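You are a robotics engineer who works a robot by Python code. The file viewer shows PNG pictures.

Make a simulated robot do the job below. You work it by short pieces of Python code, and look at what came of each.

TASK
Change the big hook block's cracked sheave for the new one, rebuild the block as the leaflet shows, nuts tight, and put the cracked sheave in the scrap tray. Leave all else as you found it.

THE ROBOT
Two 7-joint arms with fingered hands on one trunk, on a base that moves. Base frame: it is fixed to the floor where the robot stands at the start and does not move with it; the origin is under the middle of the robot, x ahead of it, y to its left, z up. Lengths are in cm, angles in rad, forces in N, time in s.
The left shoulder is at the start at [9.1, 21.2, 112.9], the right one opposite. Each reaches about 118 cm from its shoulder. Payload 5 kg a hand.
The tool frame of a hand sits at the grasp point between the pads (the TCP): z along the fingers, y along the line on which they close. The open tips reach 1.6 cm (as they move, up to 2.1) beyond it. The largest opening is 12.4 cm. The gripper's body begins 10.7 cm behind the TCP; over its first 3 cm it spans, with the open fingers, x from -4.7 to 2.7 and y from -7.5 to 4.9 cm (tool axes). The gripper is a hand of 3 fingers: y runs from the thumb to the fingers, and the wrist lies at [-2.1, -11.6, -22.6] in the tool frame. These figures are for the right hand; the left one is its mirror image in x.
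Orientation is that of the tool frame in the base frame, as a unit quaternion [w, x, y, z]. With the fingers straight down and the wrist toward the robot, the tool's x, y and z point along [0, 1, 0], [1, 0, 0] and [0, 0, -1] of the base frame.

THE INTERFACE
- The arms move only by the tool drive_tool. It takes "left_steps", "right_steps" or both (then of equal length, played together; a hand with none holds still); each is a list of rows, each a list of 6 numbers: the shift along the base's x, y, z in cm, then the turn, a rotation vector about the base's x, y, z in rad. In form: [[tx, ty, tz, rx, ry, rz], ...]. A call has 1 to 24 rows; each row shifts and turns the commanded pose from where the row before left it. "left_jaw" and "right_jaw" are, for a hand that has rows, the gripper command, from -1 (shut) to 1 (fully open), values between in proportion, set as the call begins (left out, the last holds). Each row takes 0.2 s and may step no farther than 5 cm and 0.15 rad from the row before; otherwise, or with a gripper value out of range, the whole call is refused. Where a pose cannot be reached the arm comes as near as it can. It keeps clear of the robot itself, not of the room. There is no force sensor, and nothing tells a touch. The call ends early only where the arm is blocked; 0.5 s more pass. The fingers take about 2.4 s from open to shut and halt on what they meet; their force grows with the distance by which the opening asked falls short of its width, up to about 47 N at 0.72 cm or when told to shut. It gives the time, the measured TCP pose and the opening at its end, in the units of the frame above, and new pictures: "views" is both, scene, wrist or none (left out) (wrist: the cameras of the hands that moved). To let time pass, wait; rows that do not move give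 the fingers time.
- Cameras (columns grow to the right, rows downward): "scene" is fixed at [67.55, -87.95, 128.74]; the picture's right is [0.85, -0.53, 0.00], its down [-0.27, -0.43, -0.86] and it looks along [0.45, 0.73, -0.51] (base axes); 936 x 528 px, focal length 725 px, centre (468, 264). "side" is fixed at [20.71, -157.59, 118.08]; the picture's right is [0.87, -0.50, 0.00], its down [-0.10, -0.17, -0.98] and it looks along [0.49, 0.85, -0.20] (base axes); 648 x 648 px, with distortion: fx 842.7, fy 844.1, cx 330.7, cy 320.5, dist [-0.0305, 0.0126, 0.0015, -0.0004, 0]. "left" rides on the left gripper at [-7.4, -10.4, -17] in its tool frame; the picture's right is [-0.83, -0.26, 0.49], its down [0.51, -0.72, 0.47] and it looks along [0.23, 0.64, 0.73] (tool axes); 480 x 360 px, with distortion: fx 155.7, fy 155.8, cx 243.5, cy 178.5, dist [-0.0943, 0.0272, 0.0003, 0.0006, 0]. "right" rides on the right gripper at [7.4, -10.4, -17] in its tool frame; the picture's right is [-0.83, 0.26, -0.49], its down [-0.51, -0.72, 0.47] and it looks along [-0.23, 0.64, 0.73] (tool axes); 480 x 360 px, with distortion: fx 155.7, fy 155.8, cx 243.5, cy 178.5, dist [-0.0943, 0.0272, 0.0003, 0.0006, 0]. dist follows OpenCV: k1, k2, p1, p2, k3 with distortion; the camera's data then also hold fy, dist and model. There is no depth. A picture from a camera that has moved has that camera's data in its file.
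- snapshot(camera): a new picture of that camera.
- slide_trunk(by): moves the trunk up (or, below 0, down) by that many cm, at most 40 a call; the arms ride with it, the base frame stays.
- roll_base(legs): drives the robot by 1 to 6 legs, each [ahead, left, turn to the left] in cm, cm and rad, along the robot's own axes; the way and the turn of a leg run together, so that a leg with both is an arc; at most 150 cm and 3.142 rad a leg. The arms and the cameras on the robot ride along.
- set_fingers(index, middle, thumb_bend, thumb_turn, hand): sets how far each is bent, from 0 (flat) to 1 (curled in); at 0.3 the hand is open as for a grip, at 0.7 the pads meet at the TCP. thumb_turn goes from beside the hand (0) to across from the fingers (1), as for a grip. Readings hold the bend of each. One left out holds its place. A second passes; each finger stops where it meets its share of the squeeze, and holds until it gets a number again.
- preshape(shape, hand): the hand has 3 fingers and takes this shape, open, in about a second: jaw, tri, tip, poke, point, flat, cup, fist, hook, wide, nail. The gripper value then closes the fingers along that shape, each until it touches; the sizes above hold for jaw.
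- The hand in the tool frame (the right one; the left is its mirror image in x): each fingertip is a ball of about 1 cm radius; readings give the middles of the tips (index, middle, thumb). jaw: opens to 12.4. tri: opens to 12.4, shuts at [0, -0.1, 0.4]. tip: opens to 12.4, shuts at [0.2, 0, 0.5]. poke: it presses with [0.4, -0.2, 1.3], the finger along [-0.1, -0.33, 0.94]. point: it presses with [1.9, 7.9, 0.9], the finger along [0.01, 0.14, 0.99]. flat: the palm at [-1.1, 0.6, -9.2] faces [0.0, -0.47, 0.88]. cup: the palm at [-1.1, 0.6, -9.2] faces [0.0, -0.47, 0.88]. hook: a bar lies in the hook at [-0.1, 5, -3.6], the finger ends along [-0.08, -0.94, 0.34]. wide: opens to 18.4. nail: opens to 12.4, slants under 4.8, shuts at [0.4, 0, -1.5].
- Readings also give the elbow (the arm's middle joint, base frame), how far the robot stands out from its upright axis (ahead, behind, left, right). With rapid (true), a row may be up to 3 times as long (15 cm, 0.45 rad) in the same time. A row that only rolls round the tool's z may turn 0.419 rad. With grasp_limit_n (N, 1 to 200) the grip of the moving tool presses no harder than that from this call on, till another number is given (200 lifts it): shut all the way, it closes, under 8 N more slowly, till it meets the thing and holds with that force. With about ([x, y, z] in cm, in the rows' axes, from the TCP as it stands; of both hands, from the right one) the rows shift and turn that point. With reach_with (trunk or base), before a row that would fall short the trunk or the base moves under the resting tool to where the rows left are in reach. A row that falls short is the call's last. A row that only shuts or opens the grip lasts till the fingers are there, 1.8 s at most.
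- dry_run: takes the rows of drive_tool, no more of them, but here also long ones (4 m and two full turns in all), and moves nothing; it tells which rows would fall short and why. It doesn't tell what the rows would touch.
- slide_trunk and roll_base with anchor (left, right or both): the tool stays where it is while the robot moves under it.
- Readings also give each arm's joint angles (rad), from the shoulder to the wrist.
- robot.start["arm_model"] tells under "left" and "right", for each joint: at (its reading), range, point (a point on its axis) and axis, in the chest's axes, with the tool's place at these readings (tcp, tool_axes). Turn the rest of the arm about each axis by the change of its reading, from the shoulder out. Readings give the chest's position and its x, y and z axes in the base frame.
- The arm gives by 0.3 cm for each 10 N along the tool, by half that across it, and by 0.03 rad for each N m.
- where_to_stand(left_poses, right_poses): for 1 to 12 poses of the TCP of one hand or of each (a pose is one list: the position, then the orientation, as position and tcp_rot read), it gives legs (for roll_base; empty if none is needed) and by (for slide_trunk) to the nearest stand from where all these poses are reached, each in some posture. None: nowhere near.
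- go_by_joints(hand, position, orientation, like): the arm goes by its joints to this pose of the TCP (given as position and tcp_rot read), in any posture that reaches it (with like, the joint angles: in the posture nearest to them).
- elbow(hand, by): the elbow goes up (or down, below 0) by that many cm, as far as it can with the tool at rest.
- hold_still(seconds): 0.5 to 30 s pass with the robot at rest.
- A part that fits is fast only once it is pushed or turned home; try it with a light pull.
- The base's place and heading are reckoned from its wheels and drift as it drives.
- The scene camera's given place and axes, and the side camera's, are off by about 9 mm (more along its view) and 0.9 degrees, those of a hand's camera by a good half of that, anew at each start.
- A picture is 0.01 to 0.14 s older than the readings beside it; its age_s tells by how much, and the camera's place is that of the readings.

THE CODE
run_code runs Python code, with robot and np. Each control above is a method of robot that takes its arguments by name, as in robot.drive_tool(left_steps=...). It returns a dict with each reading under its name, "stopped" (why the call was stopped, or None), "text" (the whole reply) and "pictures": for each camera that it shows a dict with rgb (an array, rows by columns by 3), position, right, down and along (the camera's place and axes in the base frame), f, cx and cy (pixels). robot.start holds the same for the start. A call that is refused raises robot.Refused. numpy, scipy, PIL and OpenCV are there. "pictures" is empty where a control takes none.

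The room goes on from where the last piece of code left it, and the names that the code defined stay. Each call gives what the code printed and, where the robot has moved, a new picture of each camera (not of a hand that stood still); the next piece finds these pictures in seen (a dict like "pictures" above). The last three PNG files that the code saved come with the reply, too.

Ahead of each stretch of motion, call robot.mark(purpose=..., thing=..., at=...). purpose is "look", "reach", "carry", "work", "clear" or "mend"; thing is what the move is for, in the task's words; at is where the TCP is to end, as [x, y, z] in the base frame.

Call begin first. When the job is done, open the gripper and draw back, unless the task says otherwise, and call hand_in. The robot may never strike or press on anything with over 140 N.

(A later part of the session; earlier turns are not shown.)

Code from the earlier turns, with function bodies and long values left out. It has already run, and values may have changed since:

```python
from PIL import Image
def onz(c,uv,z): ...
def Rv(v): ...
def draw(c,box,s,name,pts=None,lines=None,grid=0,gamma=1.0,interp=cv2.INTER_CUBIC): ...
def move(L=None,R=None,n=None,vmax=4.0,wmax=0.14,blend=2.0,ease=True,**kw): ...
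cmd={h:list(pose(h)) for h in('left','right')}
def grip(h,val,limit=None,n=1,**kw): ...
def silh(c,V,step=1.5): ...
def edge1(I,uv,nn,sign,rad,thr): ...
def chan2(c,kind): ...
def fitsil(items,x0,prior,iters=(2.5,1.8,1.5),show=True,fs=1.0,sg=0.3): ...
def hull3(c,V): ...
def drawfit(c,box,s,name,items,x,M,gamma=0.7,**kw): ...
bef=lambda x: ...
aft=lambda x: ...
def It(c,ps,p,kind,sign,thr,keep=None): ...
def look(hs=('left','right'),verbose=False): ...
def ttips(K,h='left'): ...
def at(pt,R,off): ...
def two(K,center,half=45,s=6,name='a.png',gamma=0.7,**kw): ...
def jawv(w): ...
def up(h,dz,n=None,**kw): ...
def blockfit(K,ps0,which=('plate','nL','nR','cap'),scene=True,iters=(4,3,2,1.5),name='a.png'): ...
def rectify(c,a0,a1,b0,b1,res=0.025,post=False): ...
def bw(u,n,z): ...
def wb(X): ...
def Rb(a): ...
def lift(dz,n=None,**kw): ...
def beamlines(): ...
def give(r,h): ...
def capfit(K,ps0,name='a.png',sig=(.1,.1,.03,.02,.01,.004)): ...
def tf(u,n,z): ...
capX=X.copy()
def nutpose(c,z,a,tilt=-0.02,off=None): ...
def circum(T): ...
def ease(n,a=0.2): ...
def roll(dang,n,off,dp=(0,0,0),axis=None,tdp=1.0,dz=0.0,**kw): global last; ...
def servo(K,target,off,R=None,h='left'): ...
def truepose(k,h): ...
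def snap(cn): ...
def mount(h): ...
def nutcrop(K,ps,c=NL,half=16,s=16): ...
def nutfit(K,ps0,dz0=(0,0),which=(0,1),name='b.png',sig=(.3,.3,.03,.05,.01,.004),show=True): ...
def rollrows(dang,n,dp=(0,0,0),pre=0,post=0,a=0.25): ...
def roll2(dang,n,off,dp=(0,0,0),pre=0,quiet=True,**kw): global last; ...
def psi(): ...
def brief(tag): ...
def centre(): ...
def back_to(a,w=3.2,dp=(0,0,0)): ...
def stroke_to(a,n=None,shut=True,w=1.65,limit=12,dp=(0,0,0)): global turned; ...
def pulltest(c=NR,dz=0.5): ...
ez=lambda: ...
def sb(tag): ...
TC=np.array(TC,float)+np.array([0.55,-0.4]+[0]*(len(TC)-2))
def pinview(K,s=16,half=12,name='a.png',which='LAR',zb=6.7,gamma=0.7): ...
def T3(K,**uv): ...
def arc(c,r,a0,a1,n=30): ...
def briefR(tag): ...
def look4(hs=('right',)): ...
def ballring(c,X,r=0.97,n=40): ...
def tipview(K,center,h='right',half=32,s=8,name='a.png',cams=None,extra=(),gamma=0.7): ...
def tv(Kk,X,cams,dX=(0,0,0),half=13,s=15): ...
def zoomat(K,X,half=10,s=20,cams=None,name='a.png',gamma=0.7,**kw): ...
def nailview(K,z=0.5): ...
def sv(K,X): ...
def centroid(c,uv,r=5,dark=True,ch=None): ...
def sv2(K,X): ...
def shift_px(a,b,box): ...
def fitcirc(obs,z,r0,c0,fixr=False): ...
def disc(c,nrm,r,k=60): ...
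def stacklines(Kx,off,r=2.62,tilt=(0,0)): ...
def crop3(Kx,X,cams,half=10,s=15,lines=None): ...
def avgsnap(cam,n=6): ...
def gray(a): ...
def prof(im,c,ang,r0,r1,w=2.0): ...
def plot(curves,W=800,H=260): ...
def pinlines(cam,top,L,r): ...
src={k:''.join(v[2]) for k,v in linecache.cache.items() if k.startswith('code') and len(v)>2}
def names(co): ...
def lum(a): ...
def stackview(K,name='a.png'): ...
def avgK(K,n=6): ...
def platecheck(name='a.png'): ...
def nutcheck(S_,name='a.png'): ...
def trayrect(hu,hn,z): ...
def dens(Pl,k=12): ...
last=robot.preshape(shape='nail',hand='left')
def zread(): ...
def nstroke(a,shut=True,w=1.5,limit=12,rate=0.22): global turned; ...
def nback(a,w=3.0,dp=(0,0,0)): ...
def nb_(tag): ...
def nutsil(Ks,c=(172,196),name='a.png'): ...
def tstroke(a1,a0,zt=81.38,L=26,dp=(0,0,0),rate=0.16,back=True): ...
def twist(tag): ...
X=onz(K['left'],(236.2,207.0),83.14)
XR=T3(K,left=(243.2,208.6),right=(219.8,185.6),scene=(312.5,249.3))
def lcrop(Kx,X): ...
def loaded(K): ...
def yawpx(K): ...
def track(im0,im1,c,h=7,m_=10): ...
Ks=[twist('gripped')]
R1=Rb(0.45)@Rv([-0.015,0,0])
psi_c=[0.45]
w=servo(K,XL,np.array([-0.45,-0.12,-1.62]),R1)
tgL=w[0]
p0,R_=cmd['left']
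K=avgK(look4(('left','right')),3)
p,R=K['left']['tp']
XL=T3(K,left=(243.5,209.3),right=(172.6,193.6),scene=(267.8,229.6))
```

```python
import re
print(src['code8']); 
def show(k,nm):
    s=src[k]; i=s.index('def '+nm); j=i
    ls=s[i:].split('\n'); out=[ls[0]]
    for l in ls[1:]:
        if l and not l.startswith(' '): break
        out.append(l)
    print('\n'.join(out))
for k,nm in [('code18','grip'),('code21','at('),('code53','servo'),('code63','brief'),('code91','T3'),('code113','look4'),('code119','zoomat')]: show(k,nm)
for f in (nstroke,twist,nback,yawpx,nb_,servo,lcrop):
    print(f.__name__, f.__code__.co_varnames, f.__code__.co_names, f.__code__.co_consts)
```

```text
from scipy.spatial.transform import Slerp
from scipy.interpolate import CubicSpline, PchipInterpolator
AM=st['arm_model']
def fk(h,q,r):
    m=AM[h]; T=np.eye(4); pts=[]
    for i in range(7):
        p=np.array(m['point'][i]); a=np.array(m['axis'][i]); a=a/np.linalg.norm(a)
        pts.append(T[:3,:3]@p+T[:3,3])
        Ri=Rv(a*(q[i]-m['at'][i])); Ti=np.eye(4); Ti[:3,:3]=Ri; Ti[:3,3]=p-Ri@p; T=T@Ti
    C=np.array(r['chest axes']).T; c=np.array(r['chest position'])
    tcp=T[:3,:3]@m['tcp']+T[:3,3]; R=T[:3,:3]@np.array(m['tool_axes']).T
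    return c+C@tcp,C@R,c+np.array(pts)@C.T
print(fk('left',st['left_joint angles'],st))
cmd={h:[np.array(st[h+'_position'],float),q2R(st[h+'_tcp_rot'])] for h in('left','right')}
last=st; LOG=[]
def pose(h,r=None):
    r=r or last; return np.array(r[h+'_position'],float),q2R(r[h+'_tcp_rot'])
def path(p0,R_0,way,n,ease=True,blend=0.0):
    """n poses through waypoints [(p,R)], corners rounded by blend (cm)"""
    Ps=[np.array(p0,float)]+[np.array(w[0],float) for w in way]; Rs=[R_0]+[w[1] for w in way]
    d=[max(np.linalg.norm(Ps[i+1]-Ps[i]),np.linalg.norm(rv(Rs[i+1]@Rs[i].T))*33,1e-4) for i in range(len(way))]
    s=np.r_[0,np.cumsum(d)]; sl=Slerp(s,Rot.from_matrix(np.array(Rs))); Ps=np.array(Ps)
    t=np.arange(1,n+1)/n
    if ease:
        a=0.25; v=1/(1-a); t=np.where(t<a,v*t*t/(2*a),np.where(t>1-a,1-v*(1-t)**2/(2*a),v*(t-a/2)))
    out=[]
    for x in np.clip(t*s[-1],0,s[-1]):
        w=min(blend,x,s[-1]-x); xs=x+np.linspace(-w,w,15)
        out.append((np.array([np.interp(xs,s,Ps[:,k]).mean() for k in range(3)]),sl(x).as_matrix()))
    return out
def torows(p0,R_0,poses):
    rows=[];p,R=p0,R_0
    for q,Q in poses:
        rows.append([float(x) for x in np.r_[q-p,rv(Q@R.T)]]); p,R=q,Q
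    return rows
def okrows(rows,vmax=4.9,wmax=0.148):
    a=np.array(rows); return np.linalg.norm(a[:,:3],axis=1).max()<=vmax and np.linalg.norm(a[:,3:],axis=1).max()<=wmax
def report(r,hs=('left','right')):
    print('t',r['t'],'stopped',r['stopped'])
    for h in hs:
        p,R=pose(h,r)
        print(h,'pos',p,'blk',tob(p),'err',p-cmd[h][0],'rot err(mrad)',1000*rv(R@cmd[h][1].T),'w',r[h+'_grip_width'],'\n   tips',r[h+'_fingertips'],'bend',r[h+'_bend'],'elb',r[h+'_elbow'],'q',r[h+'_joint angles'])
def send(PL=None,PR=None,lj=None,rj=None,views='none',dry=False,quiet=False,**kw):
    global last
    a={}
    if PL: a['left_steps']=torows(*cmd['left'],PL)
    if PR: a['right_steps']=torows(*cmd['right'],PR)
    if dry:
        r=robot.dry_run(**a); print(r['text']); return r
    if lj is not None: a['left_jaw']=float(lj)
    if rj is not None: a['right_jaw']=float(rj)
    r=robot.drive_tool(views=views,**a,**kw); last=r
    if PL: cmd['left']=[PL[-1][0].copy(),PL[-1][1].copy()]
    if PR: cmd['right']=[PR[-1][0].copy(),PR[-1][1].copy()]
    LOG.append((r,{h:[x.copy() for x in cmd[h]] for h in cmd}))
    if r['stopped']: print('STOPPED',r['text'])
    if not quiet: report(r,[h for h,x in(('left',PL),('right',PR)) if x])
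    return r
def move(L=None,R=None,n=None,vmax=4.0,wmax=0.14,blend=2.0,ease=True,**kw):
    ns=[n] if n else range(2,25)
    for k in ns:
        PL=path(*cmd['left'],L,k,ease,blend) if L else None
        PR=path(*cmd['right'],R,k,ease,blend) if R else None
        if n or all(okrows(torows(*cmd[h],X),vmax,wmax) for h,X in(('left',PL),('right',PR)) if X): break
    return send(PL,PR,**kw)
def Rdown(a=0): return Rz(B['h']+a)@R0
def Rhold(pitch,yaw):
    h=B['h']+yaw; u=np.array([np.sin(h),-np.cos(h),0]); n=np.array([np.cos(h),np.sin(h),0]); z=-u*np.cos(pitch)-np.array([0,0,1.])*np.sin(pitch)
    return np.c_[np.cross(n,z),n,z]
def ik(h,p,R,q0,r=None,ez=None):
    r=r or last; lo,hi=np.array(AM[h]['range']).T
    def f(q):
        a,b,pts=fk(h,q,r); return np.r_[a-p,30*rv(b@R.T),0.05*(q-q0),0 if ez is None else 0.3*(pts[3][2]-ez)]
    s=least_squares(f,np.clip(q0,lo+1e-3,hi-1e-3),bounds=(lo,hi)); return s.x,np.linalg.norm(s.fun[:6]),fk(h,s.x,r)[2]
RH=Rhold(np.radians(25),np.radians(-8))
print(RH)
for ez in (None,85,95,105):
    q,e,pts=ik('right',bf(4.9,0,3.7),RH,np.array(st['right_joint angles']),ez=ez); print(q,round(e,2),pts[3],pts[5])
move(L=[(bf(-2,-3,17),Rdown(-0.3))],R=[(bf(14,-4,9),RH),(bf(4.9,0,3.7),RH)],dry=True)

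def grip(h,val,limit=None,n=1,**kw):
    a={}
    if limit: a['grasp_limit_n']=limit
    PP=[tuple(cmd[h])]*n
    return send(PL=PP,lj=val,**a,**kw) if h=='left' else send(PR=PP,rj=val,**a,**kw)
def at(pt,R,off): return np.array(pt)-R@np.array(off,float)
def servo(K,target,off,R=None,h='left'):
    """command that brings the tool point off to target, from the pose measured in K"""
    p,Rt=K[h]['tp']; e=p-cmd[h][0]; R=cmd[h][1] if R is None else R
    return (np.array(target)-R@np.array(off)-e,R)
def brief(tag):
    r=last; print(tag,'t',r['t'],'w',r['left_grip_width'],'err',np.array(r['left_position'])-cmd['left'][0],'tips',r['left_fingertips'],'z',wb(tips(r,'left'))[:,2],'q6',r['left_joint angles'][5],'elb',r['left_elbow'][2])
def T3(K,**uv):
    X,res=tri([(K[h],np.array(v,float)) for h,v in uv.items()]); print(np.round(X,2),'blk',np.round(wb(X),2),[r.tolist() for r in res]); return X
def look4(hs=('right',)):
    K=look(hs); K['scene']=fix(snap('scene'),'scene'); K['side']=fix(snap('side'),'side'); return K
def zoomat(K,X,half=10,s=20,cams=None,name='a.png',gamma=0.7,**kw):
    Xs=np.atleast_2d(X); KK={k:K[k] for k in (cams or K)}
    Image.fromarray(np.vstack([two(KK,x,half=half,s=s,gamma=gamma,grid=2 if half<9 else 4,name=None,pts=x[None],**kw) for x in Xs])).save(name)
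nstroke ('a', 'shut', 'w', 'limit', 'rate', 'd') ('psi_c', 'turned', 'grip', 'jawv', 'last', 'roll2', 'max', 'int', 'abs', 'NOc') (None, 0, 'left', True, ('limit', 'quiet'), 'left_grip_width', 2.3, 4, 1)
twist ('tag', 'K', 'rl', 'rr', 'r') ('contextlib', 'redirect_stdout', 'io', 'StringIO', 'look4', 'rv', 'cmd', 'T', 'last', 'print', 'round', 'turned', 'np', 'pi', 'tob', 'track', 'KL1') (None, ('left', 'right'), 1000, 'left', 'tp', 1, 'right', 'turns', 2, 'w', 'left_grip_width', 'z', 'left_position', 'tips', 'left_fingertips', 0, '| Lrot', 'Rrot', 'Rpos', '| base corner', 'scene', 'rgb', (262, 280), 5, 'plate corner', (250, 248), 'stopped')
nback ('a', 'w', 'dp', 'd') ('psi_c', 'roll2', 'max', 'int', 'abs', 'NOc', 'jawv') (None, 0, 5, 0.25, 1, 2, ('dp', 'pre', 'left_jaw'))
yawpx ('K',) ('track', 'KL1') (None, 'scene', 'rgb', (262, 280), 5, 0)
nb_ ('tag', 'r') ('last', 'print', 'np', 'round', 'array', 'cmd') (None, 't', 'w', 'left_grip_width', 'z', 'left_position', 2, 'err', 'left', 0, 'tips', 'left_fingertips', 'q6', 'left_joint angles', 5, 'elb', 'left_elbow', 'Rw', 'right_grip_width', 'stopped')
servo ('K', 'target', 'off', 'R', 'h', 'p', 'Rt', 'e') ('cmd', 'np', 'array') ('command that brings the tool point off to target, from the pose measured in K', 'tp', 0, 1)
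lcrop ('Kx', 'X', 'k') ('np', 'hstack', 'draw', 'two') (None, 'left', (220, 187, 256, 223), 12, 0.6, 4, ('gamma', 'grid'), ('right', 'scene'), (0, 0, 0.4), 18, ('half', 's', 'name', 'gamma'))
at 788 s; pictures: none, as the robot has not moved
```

```python
w=servo(K,XL,[-0.45,-0.13,-1.66],R1)
print(w[0],cmd['left'][0])
robot.mark(purpose='reach',thing='second nut',at=[float(v) for v in w[0]])
move(L=[w],n=5,lj=jawv(3.0),quiet=True); nb_('down')
K=look4(('left','right'))
p,R=K['left']['tp']; print('nut in tool',R.T@(XL-p))
Image.fromarray(lcrop(K,XL)).save('a.png')
```

```text
[91.81  4.27 80.95] [91.83  4.12 82.71]
down t 789.3 w 2.97 z 81.4 err [-0.21  0.46  0.45] tips [-0.36, 2.42, -1.39] [-0.24, -2.59, -1.61] q6 -1.642 elb 113.49 Rw 2.43 None
left true [-5.75 -1.8   6.39] minus cmd (u,n,z) [-0.44  0.03  0.59] rot [1.43 0.65 6.98] n 254
right true [ 5.13 -1.59  3.19] minus cmd (u,n,z) [ 0.15 -0.07  0.03] rot [-0.06 -3.68 -1.67] n 277
nut in tool [-0.45 -0.19 -1.7 ]
at 789 s; pictures: scene, left, side, a.png
```

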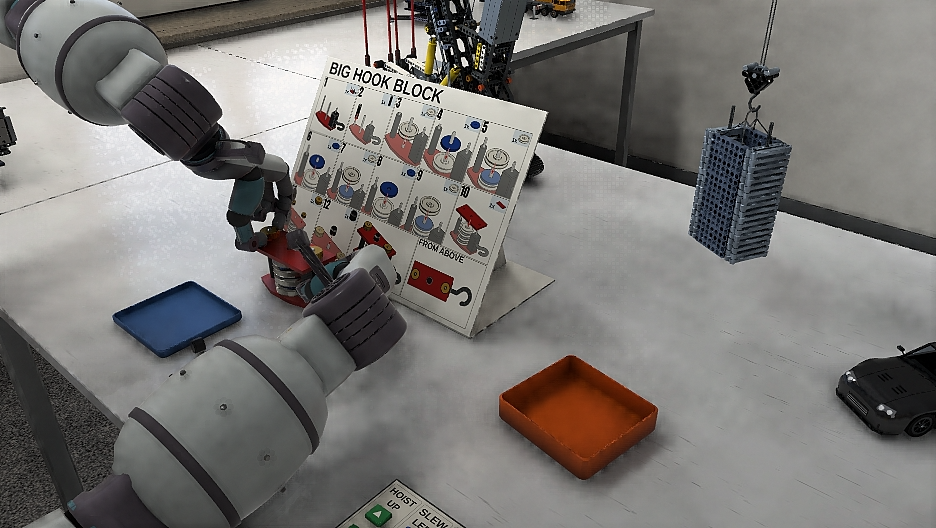

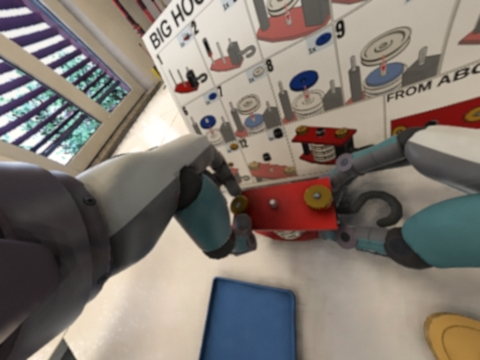

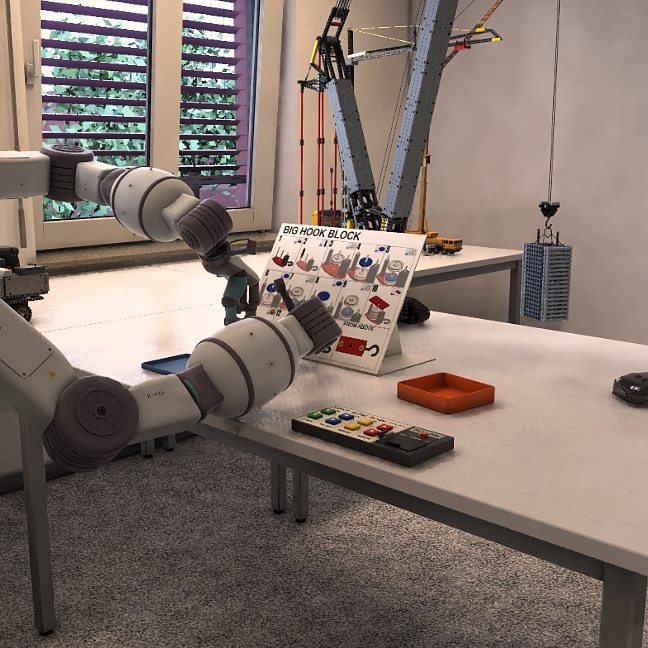

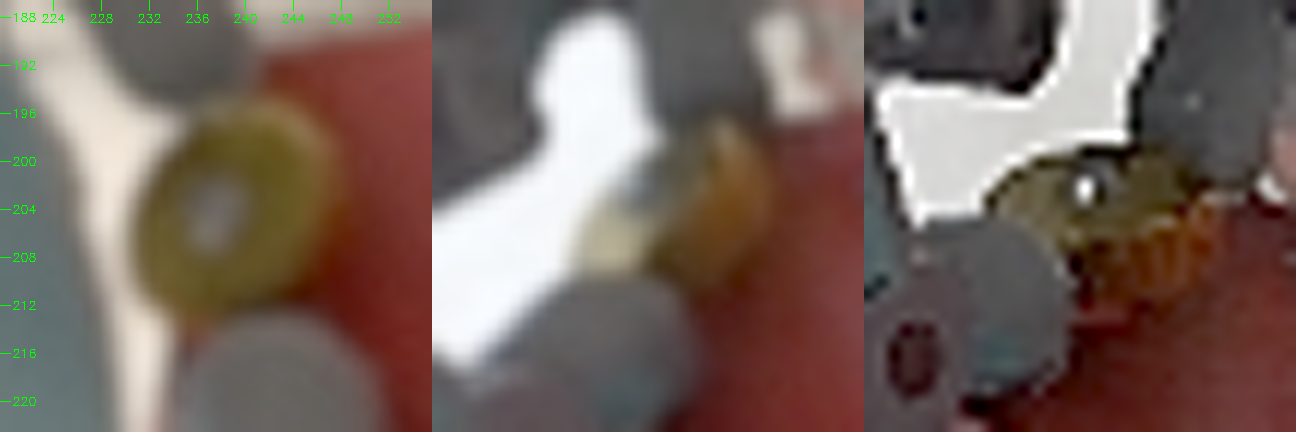

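```python
robot.mark(purpose='work',thing='second nut',at=[float(v) for v in cmd['left'][0]])
grip('left',jawv(1.42),limit=28,quiet=True); nb_('grip')
K0=twist('gripped')
ims=[lcrop(K0,XL)] if isinstance(K0,dict) else []
if 1.86<last['left_grip_width']<2.3:
    nstroke(0.25,shut=False,rate=0.1)
    K1=twist('0.25')
    if isinstance(K1,dict): ims.append(lcrop(K1,XL))
print(psi_c)
if ims: Image.fromarray(np.vstack(ims)).save('a.png')
```

```text
grip t 791.2 w 1.86 z 81.52 err [-0.14  0.5   0.57] tips [-0.51, 1.76, -1.52] [-0.31, -1.97, -1.68] q6 -1.644 elb 113.1 Rw 2.43 None
gripped turns 0.0 w 1.86 z 81.52 tips [-0.51, 1.76, -1.52] [-0.31, -1.97, -1.68] | Lrot [1. 1. 7.] Rrot [-0.1 -2.8 -1.2] Rpos [ 0.16 -0.06  0.  ] | base corner [ 0.38 -0.88] plate corner [-9.75 -1.38] None
[0.45]
at 791 s; pictures: scene, left, side, a.png
```

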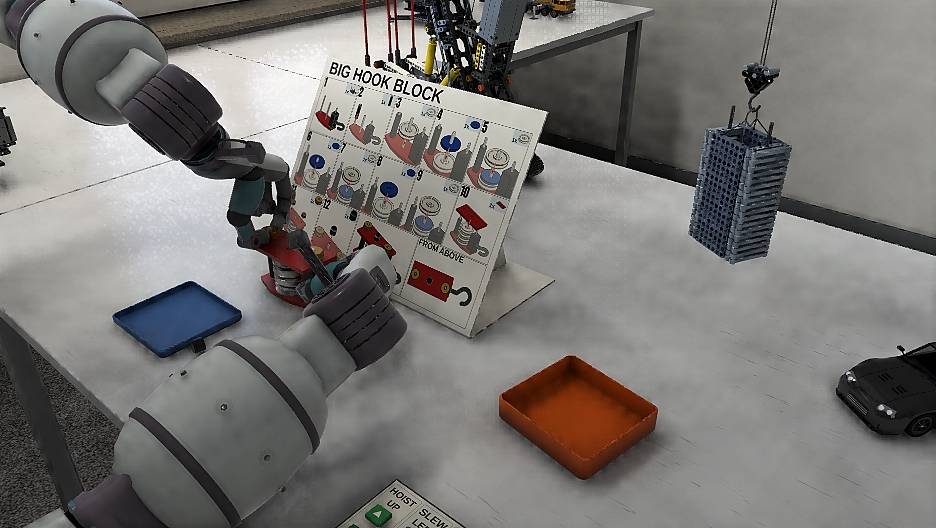

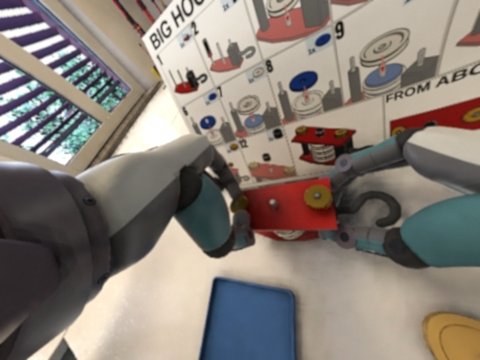

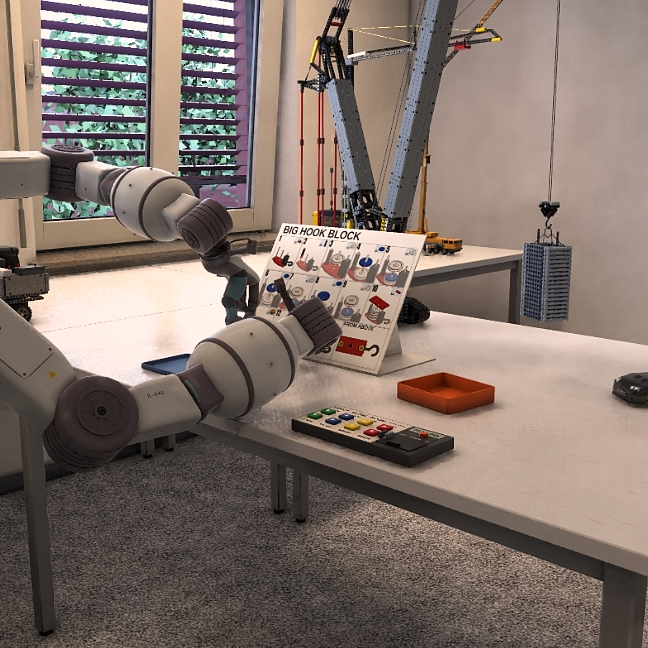

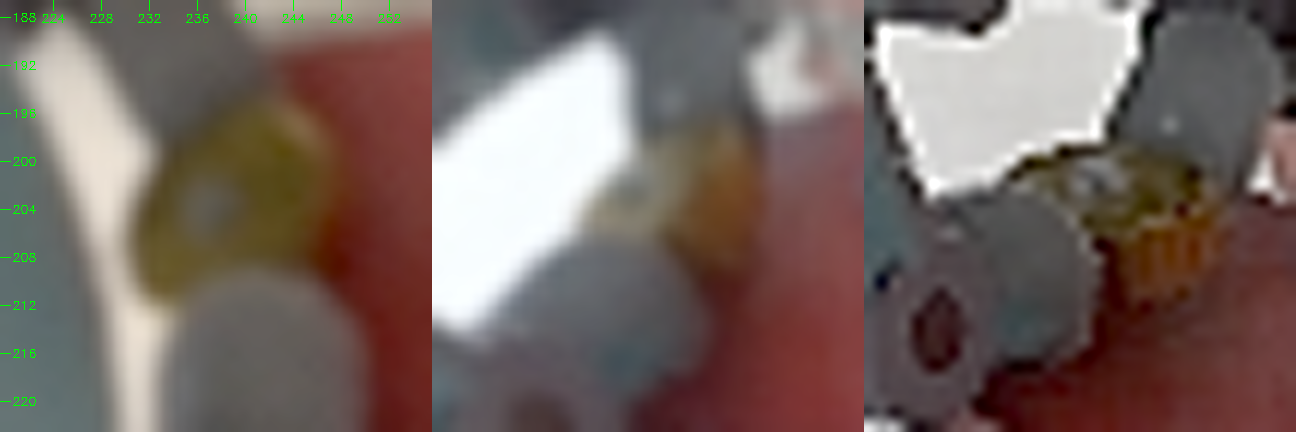

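```python
nstroke(0.2,shut=False,rate=0.07)
K1=twist('0.2')
Image.fromarray(np.vstack([lcrop(K0,XL),lcrop(K1,XL)])).save('a.png'); print(psi_c)
```

```text
0.2 turns -0.04 w 1.85 z 81.51 tips [-0.47, 1.83, -1.38] [-0.5, -1.97, -1.75] | Lrot [ 7. -0. 20.] Rrot [-0.1 -3.5 -3.5] Rpos [ 0.17 -0.07  0.02] | base corner [ 1.5  -1.12] plate corner [8.88 3.  ] None
[0.2]
at 792 s; pictures: scene, left, side, a.png
```

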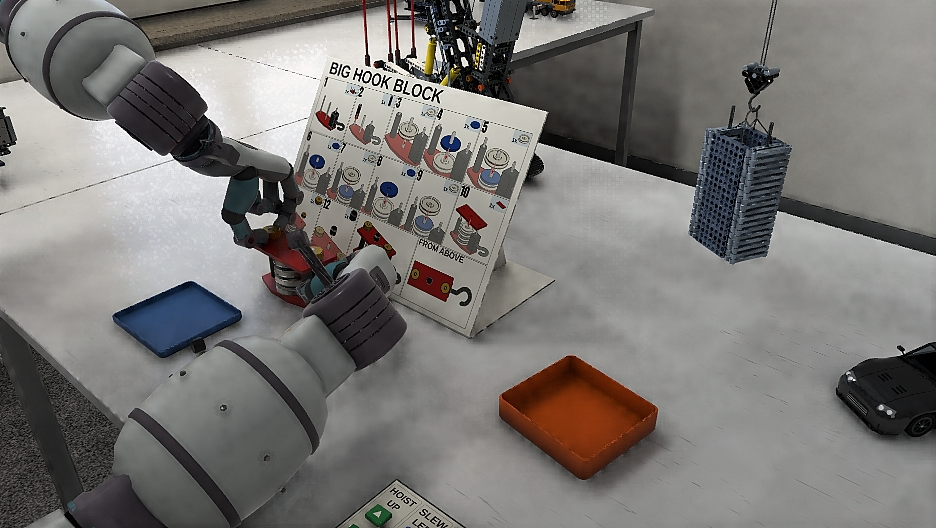

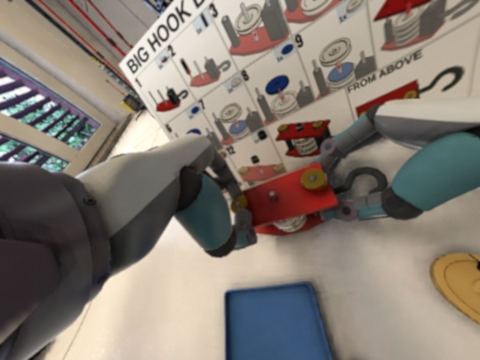

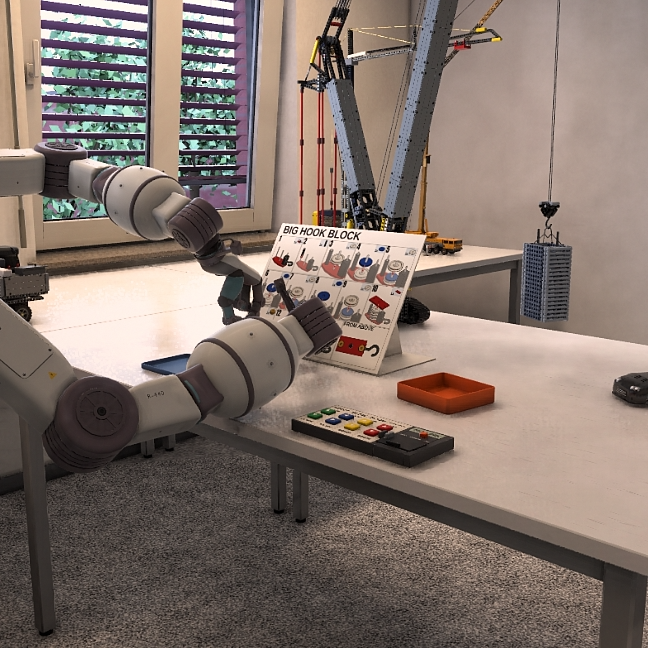

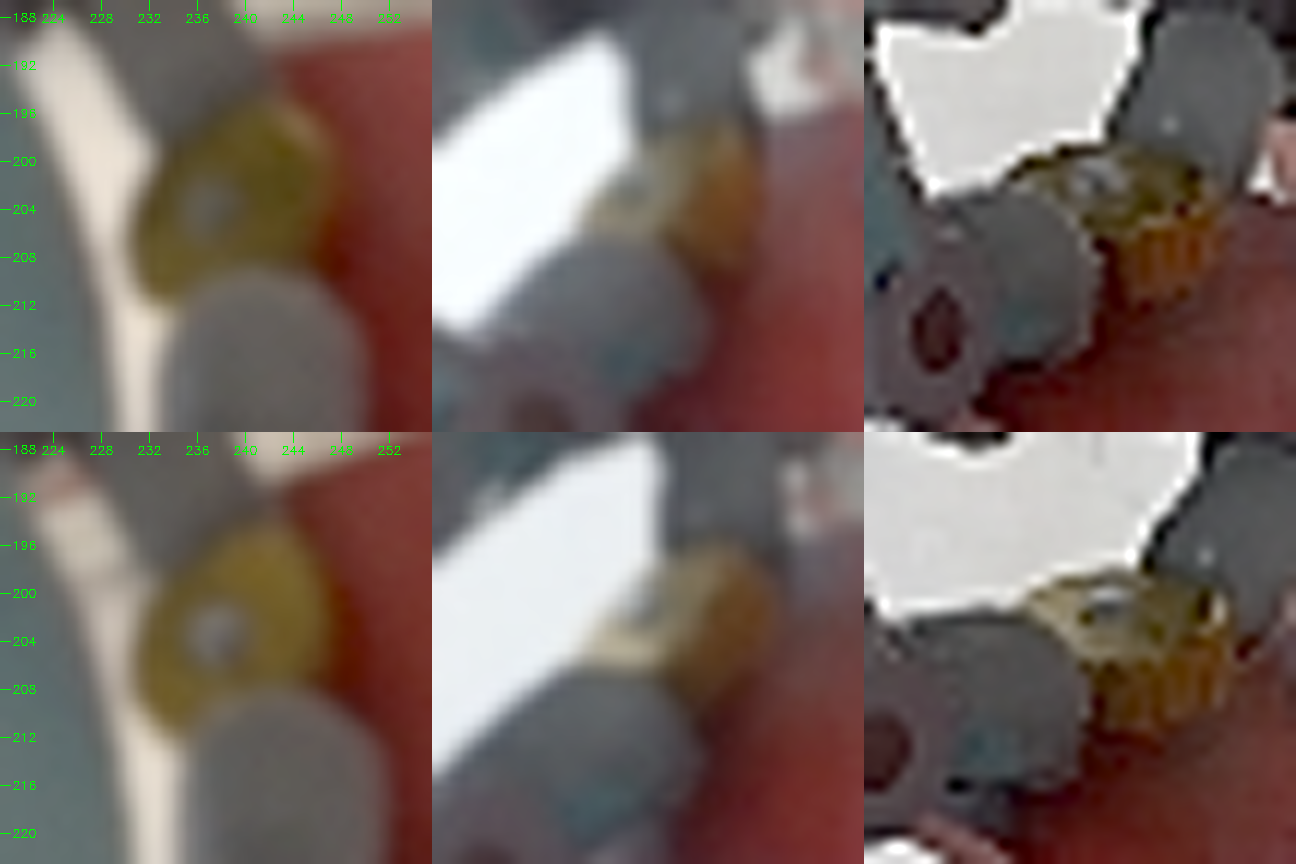

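```python
nstroke(0.2,shut=False,rate=0.07)
K2=twist('0.4')
Image.fromarray(np.vstack([lcrop(K0,XL),lcrop(K1,XL),lcrop(K2,XL)])).save('a.png'); print(psi_c)
```

```text
0.4 turns -0.04 w 1.85 z 81.5 tips [-0.47, 1.83, -1.38] [-0.5, -1.97, -1.75] | Lrot [ 5. -1. 17.] Rrot [ 0.3 -2.7 -3.4] Rpos [ 0.2  -0.08  0.  ] | base corner [ 1.38 -1.  ] plate corner [8.88 3.  ] None
[0.2]
at 793 s; pictures: scene, side, a.png
```

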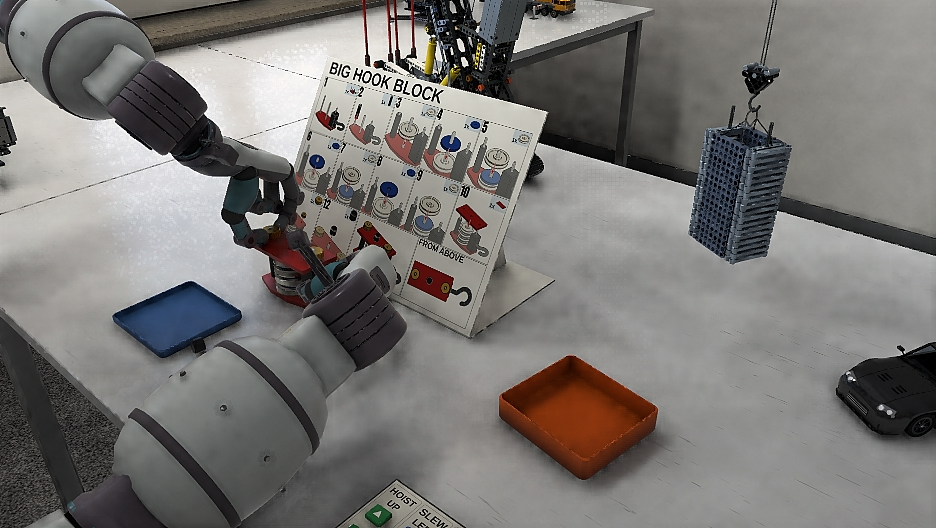

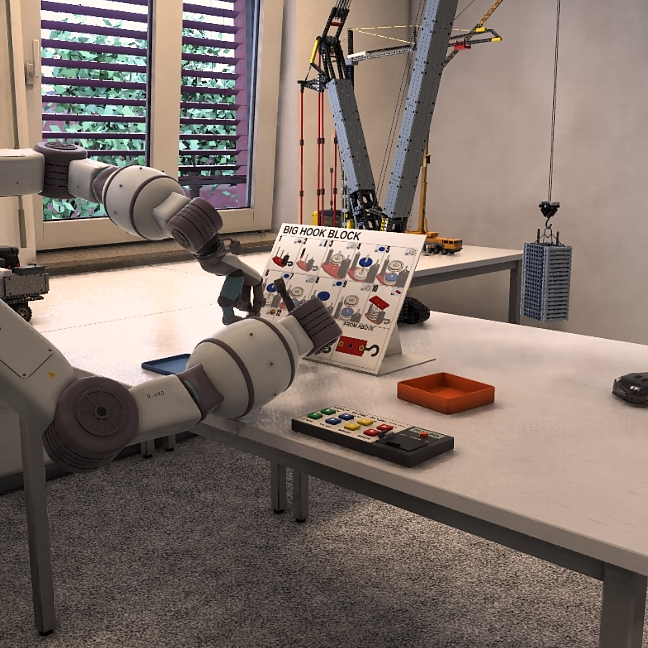

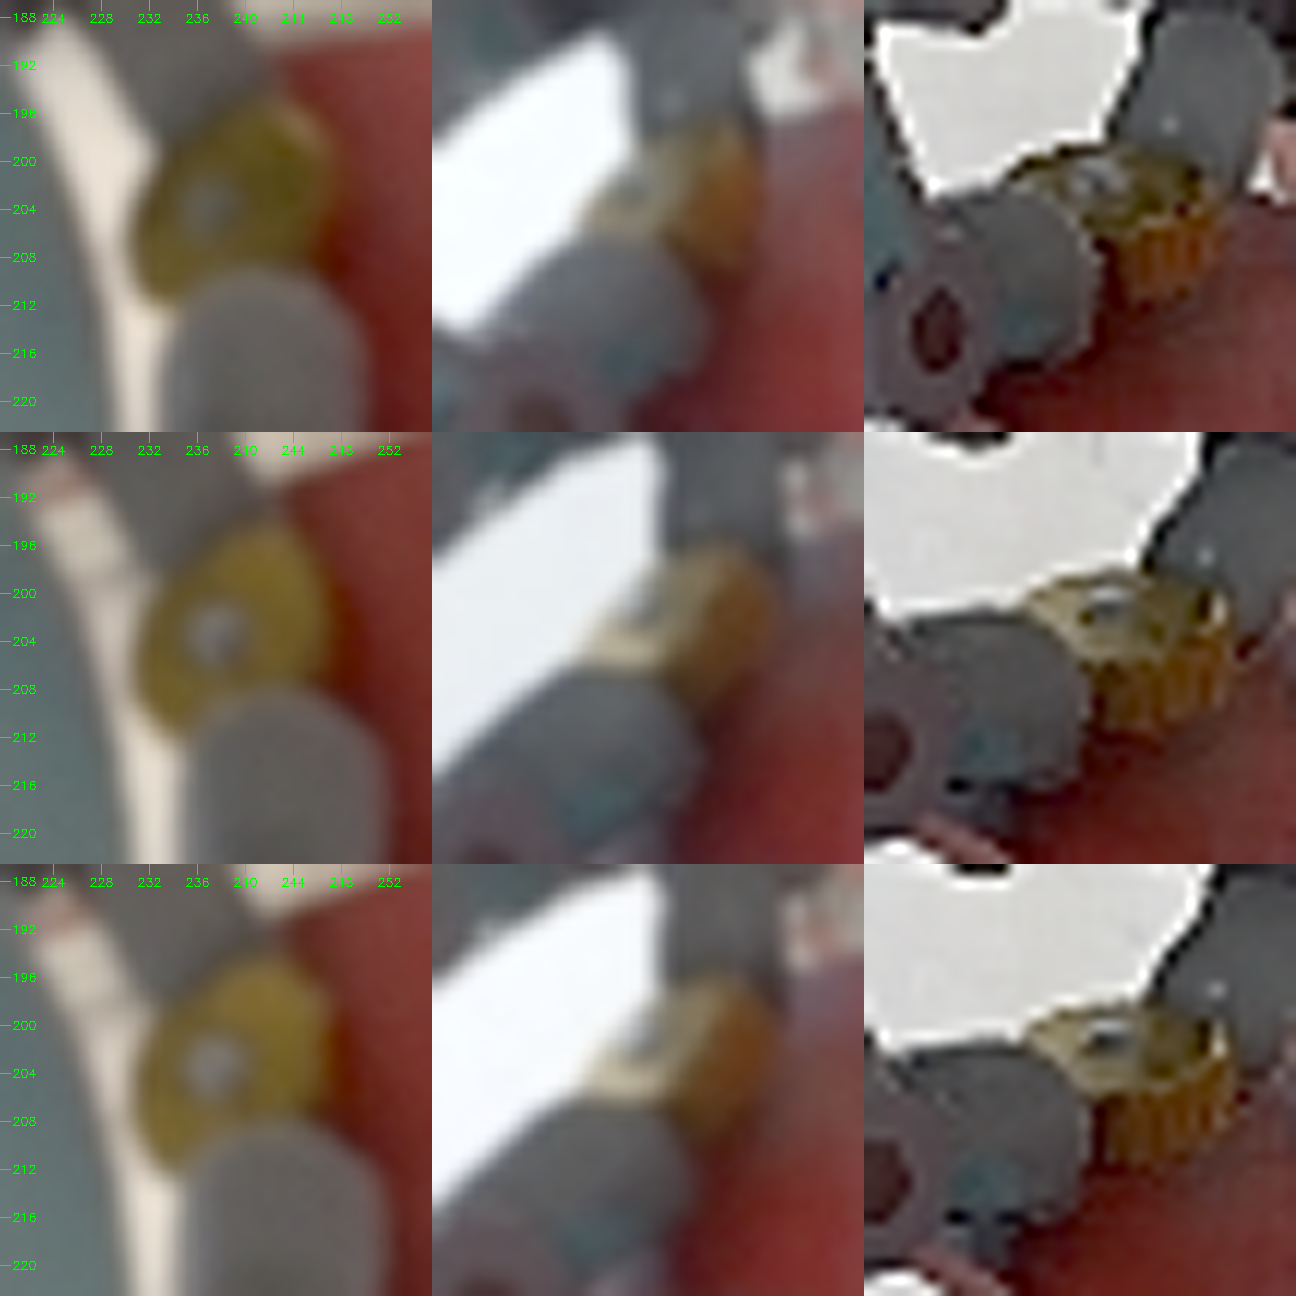

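```python
nstroke(-0.05,shut=False,rate=0.07)
K2=twist('0.5')
Image.fromarray(np.vstack([lcrop(K0,XL),lcrop(K1,XL),lcrop(K2,XL)])).save('a.png'); print(psi_c)
```

```text
0.5 turns -0.08 w 1.85 z 81.51 tips [-0.47, 1.83, -1.38] [-0.5, -1.97, -1.75] | Lrot [ 5. -3. 15.] Rrot [ 0.5 -4.7 -1.9] Rpos [ 0.17 -0.09  0.03] | base corner [ 0.88 -0.88] plate corner [1.62 0.  ] None
[-0.05]
at 794 s; pictures: scene, left, side, a.png
```

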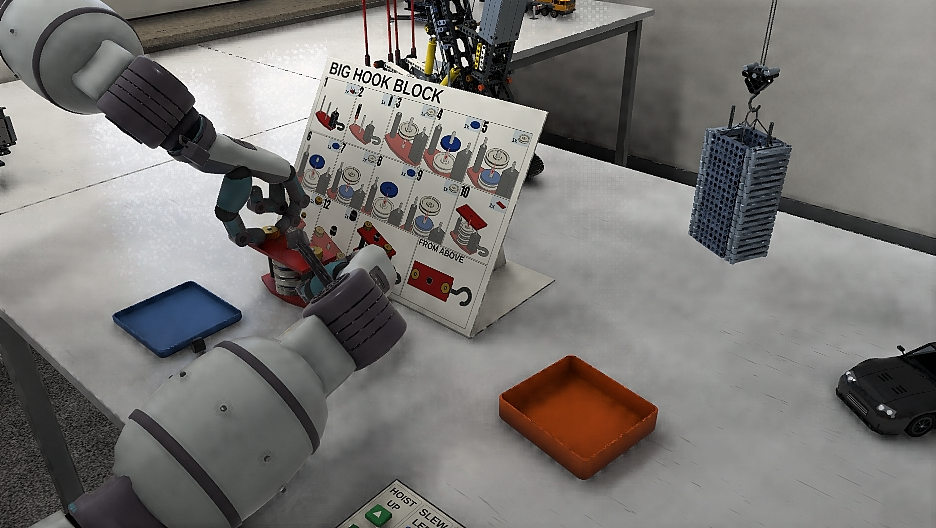

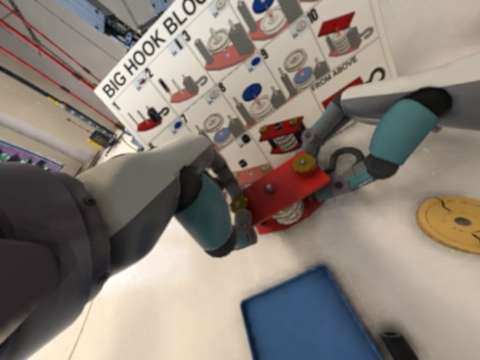

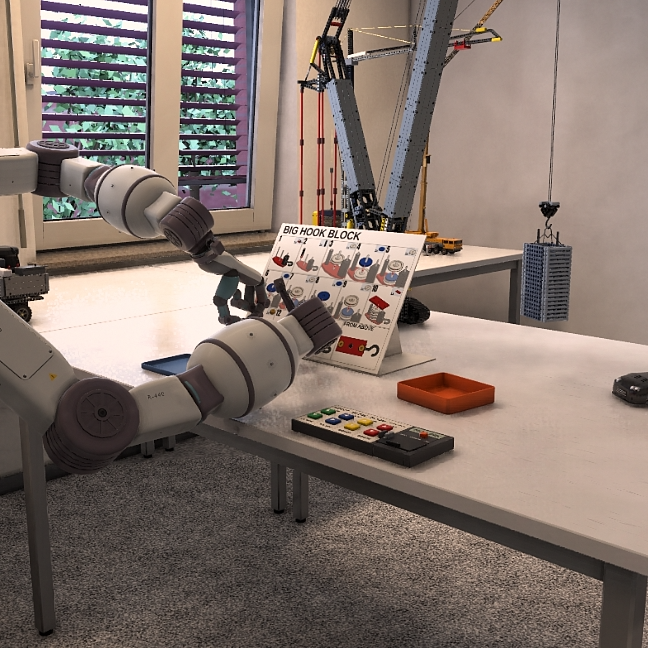

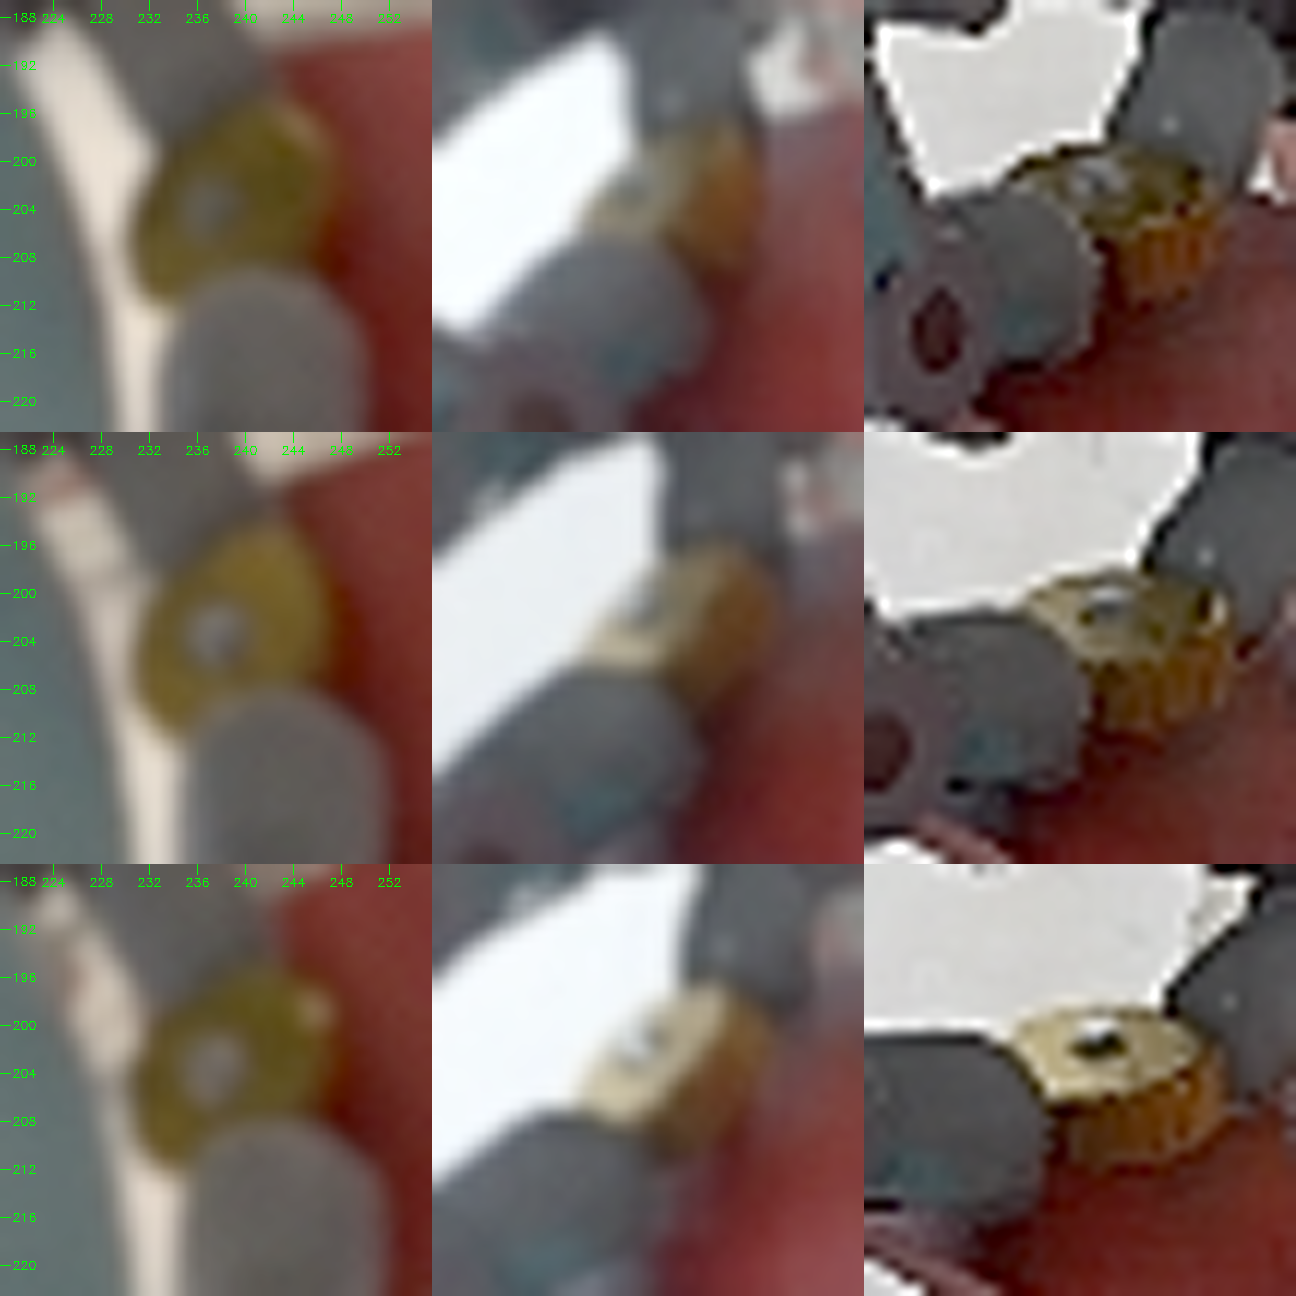

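```python
def scavg(n=10):
    return np.mean([robot.snapshot(camera='scene')['pictures']['scene']['rgb'].astype(float) for _ in range(n)],0)
def kn(im,box=(255,222,281,246),s=24):
    a=im[box[1]:box[3],box[0]:box[2]]
    a=np.clip((a/170.)**0.8,0,1)*255
    return np.array(Image.fromarray(a.astype(np.uint8)).resize((a.shape[1]*s,a.shape[0]*s),Image.BICUBIC))
sA=scavg()
nstroke(-0.17,shut=False,rate=0.06)
K3=twist('0.62')
sB=scavg()
Image.fromarray(np.hstack([kn(sA),kn(sB)])).save('a.png')
```

```text
0.62 turns -0.1 w 1.76 z 81.5 tips [-0.51, 1.77, -1.47] [-0.31, -2.01, -1.67] | Lrot [ 7. -2.  8.] Rrot [ 0.9 -3.5  0.6] Rpos [-0.05 -0.08  0.1 ] | base corner [-0.38 -1.  ] plate corner [ 0.25 -1.  ] None
at 795 s; pictures: scene, left, side, a.png
```

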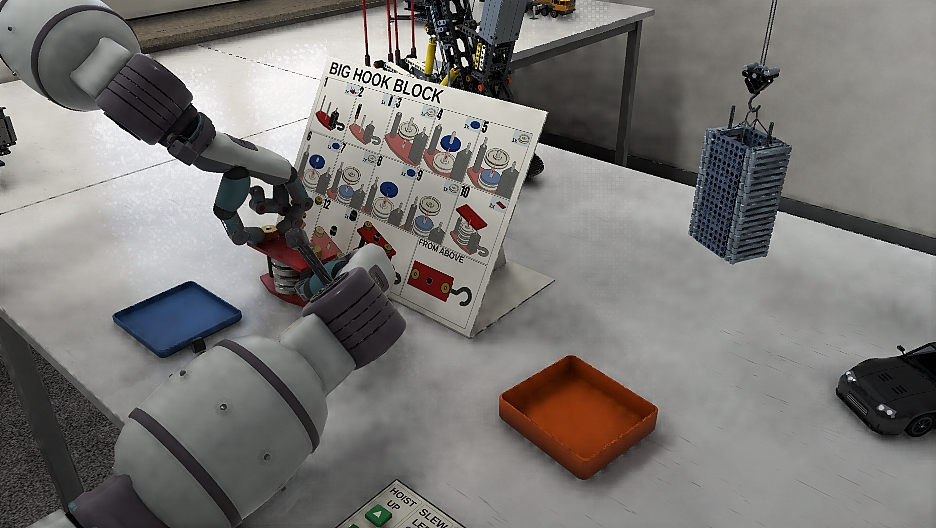

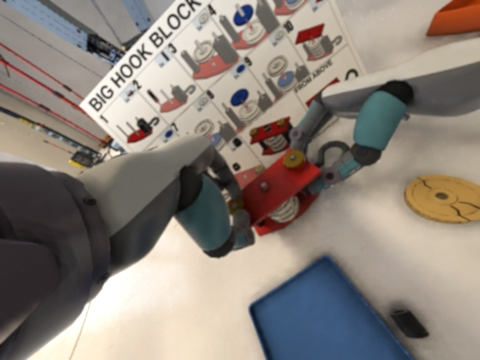

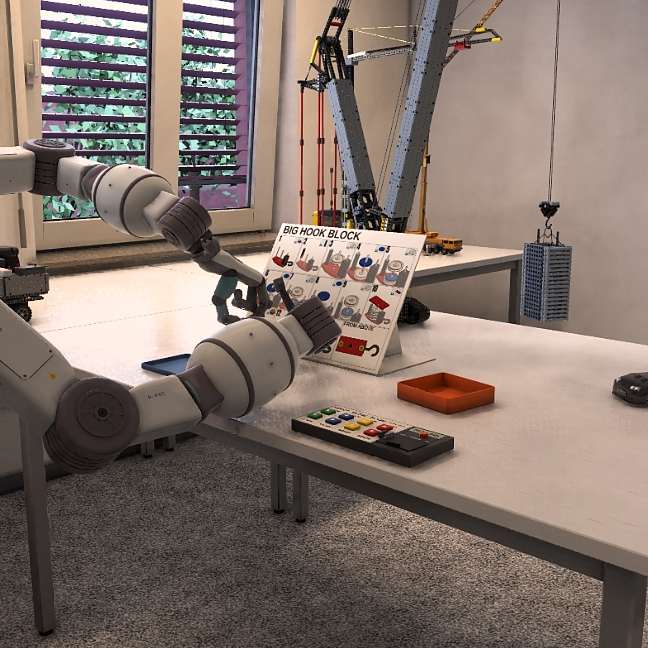

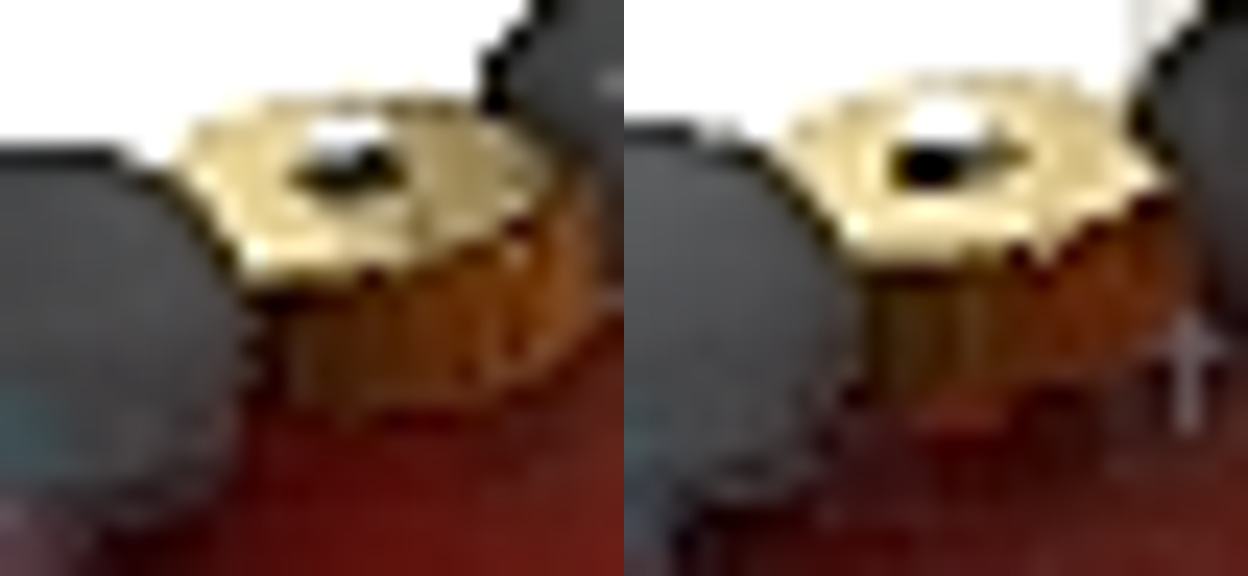

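```python
robot.mark(purpose='clear',thing='second nut',at=[float(v) for v in cmd['left'][0]+[0,0,3.2]])
grip('left',jawv(3.4),quiet=True); nb_('open')
if last['left_grip_width']>2.9:
    up('left',3.2,n=4,quiet=True); nb_('up')
K=look4(('left','right'))
print(last['left_fingertips'])
for uv in [(113,317),(191,281),(242,315),(163,351)]:
    X=onz(K['scene'],uv,76.1); print(uv,X,(X-TC[:3] if len(TC)==3 else X[:2]-TC))
Image.fromarray(np.hstack([draw(K['scene'],(105,275,250,365),5,None,gamma=0.8,grid=10),draw(K['left'],(250,270,440,360),5,None,gamma=0.8,grid=10)])).save('a.png')
zoomat(K,[capX],half=16,s=14,cams=('left','scene'),name='b.png')
```

```text
open t 797.0 w 3.58 z 81.51 err [-0.23  0.55  0.56] tips [-0.43, 2.78, -1.49] [-0.32, -2.87, -1.61] q6 -1.244 elb 114.52 Rw 2.35 None
up t 798.3 w 3.49 z 84.71 err [-0.22  0.26  0.56] tips [-0.43, 2.78, -1.49] [-0.32, -2.87, -1.61] q6 -1.265 elb 116.25 Rw 2.35 None
left true [-5.7  -1.48  9.66] minus cmd (u,n,z) [-0.43  0.05  0.66] rot [ 5.06 -2.32  9.56] n 246
right true [ 5.12 -1.6   3.19] minus cmd (u,n,z) [ 0.14 -0.08  0.03] rot [ 0.3  -3.65 -1.4 ] n 274
[[-0.43, 2.78, -1.49], [1.31, -0.45, -5.77], [-0.32, -2.87, -1.61]]
(113, 317) [69.92  4.67 76.1 ] [-7.26  3.82  0.05]
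(191, 281) [80.94  8.5  76.1 ] [3.75 7.65 0.05]
(242, 315) [84.53 -3.97 76.1 ] [ 7.35 -4.81  0.05]
(163, 351) [73.9 -6.6 76.1] [-3.29 -7.44  0.05]
at 798 s; pictures: scene, left, side, a.png, b.png
```

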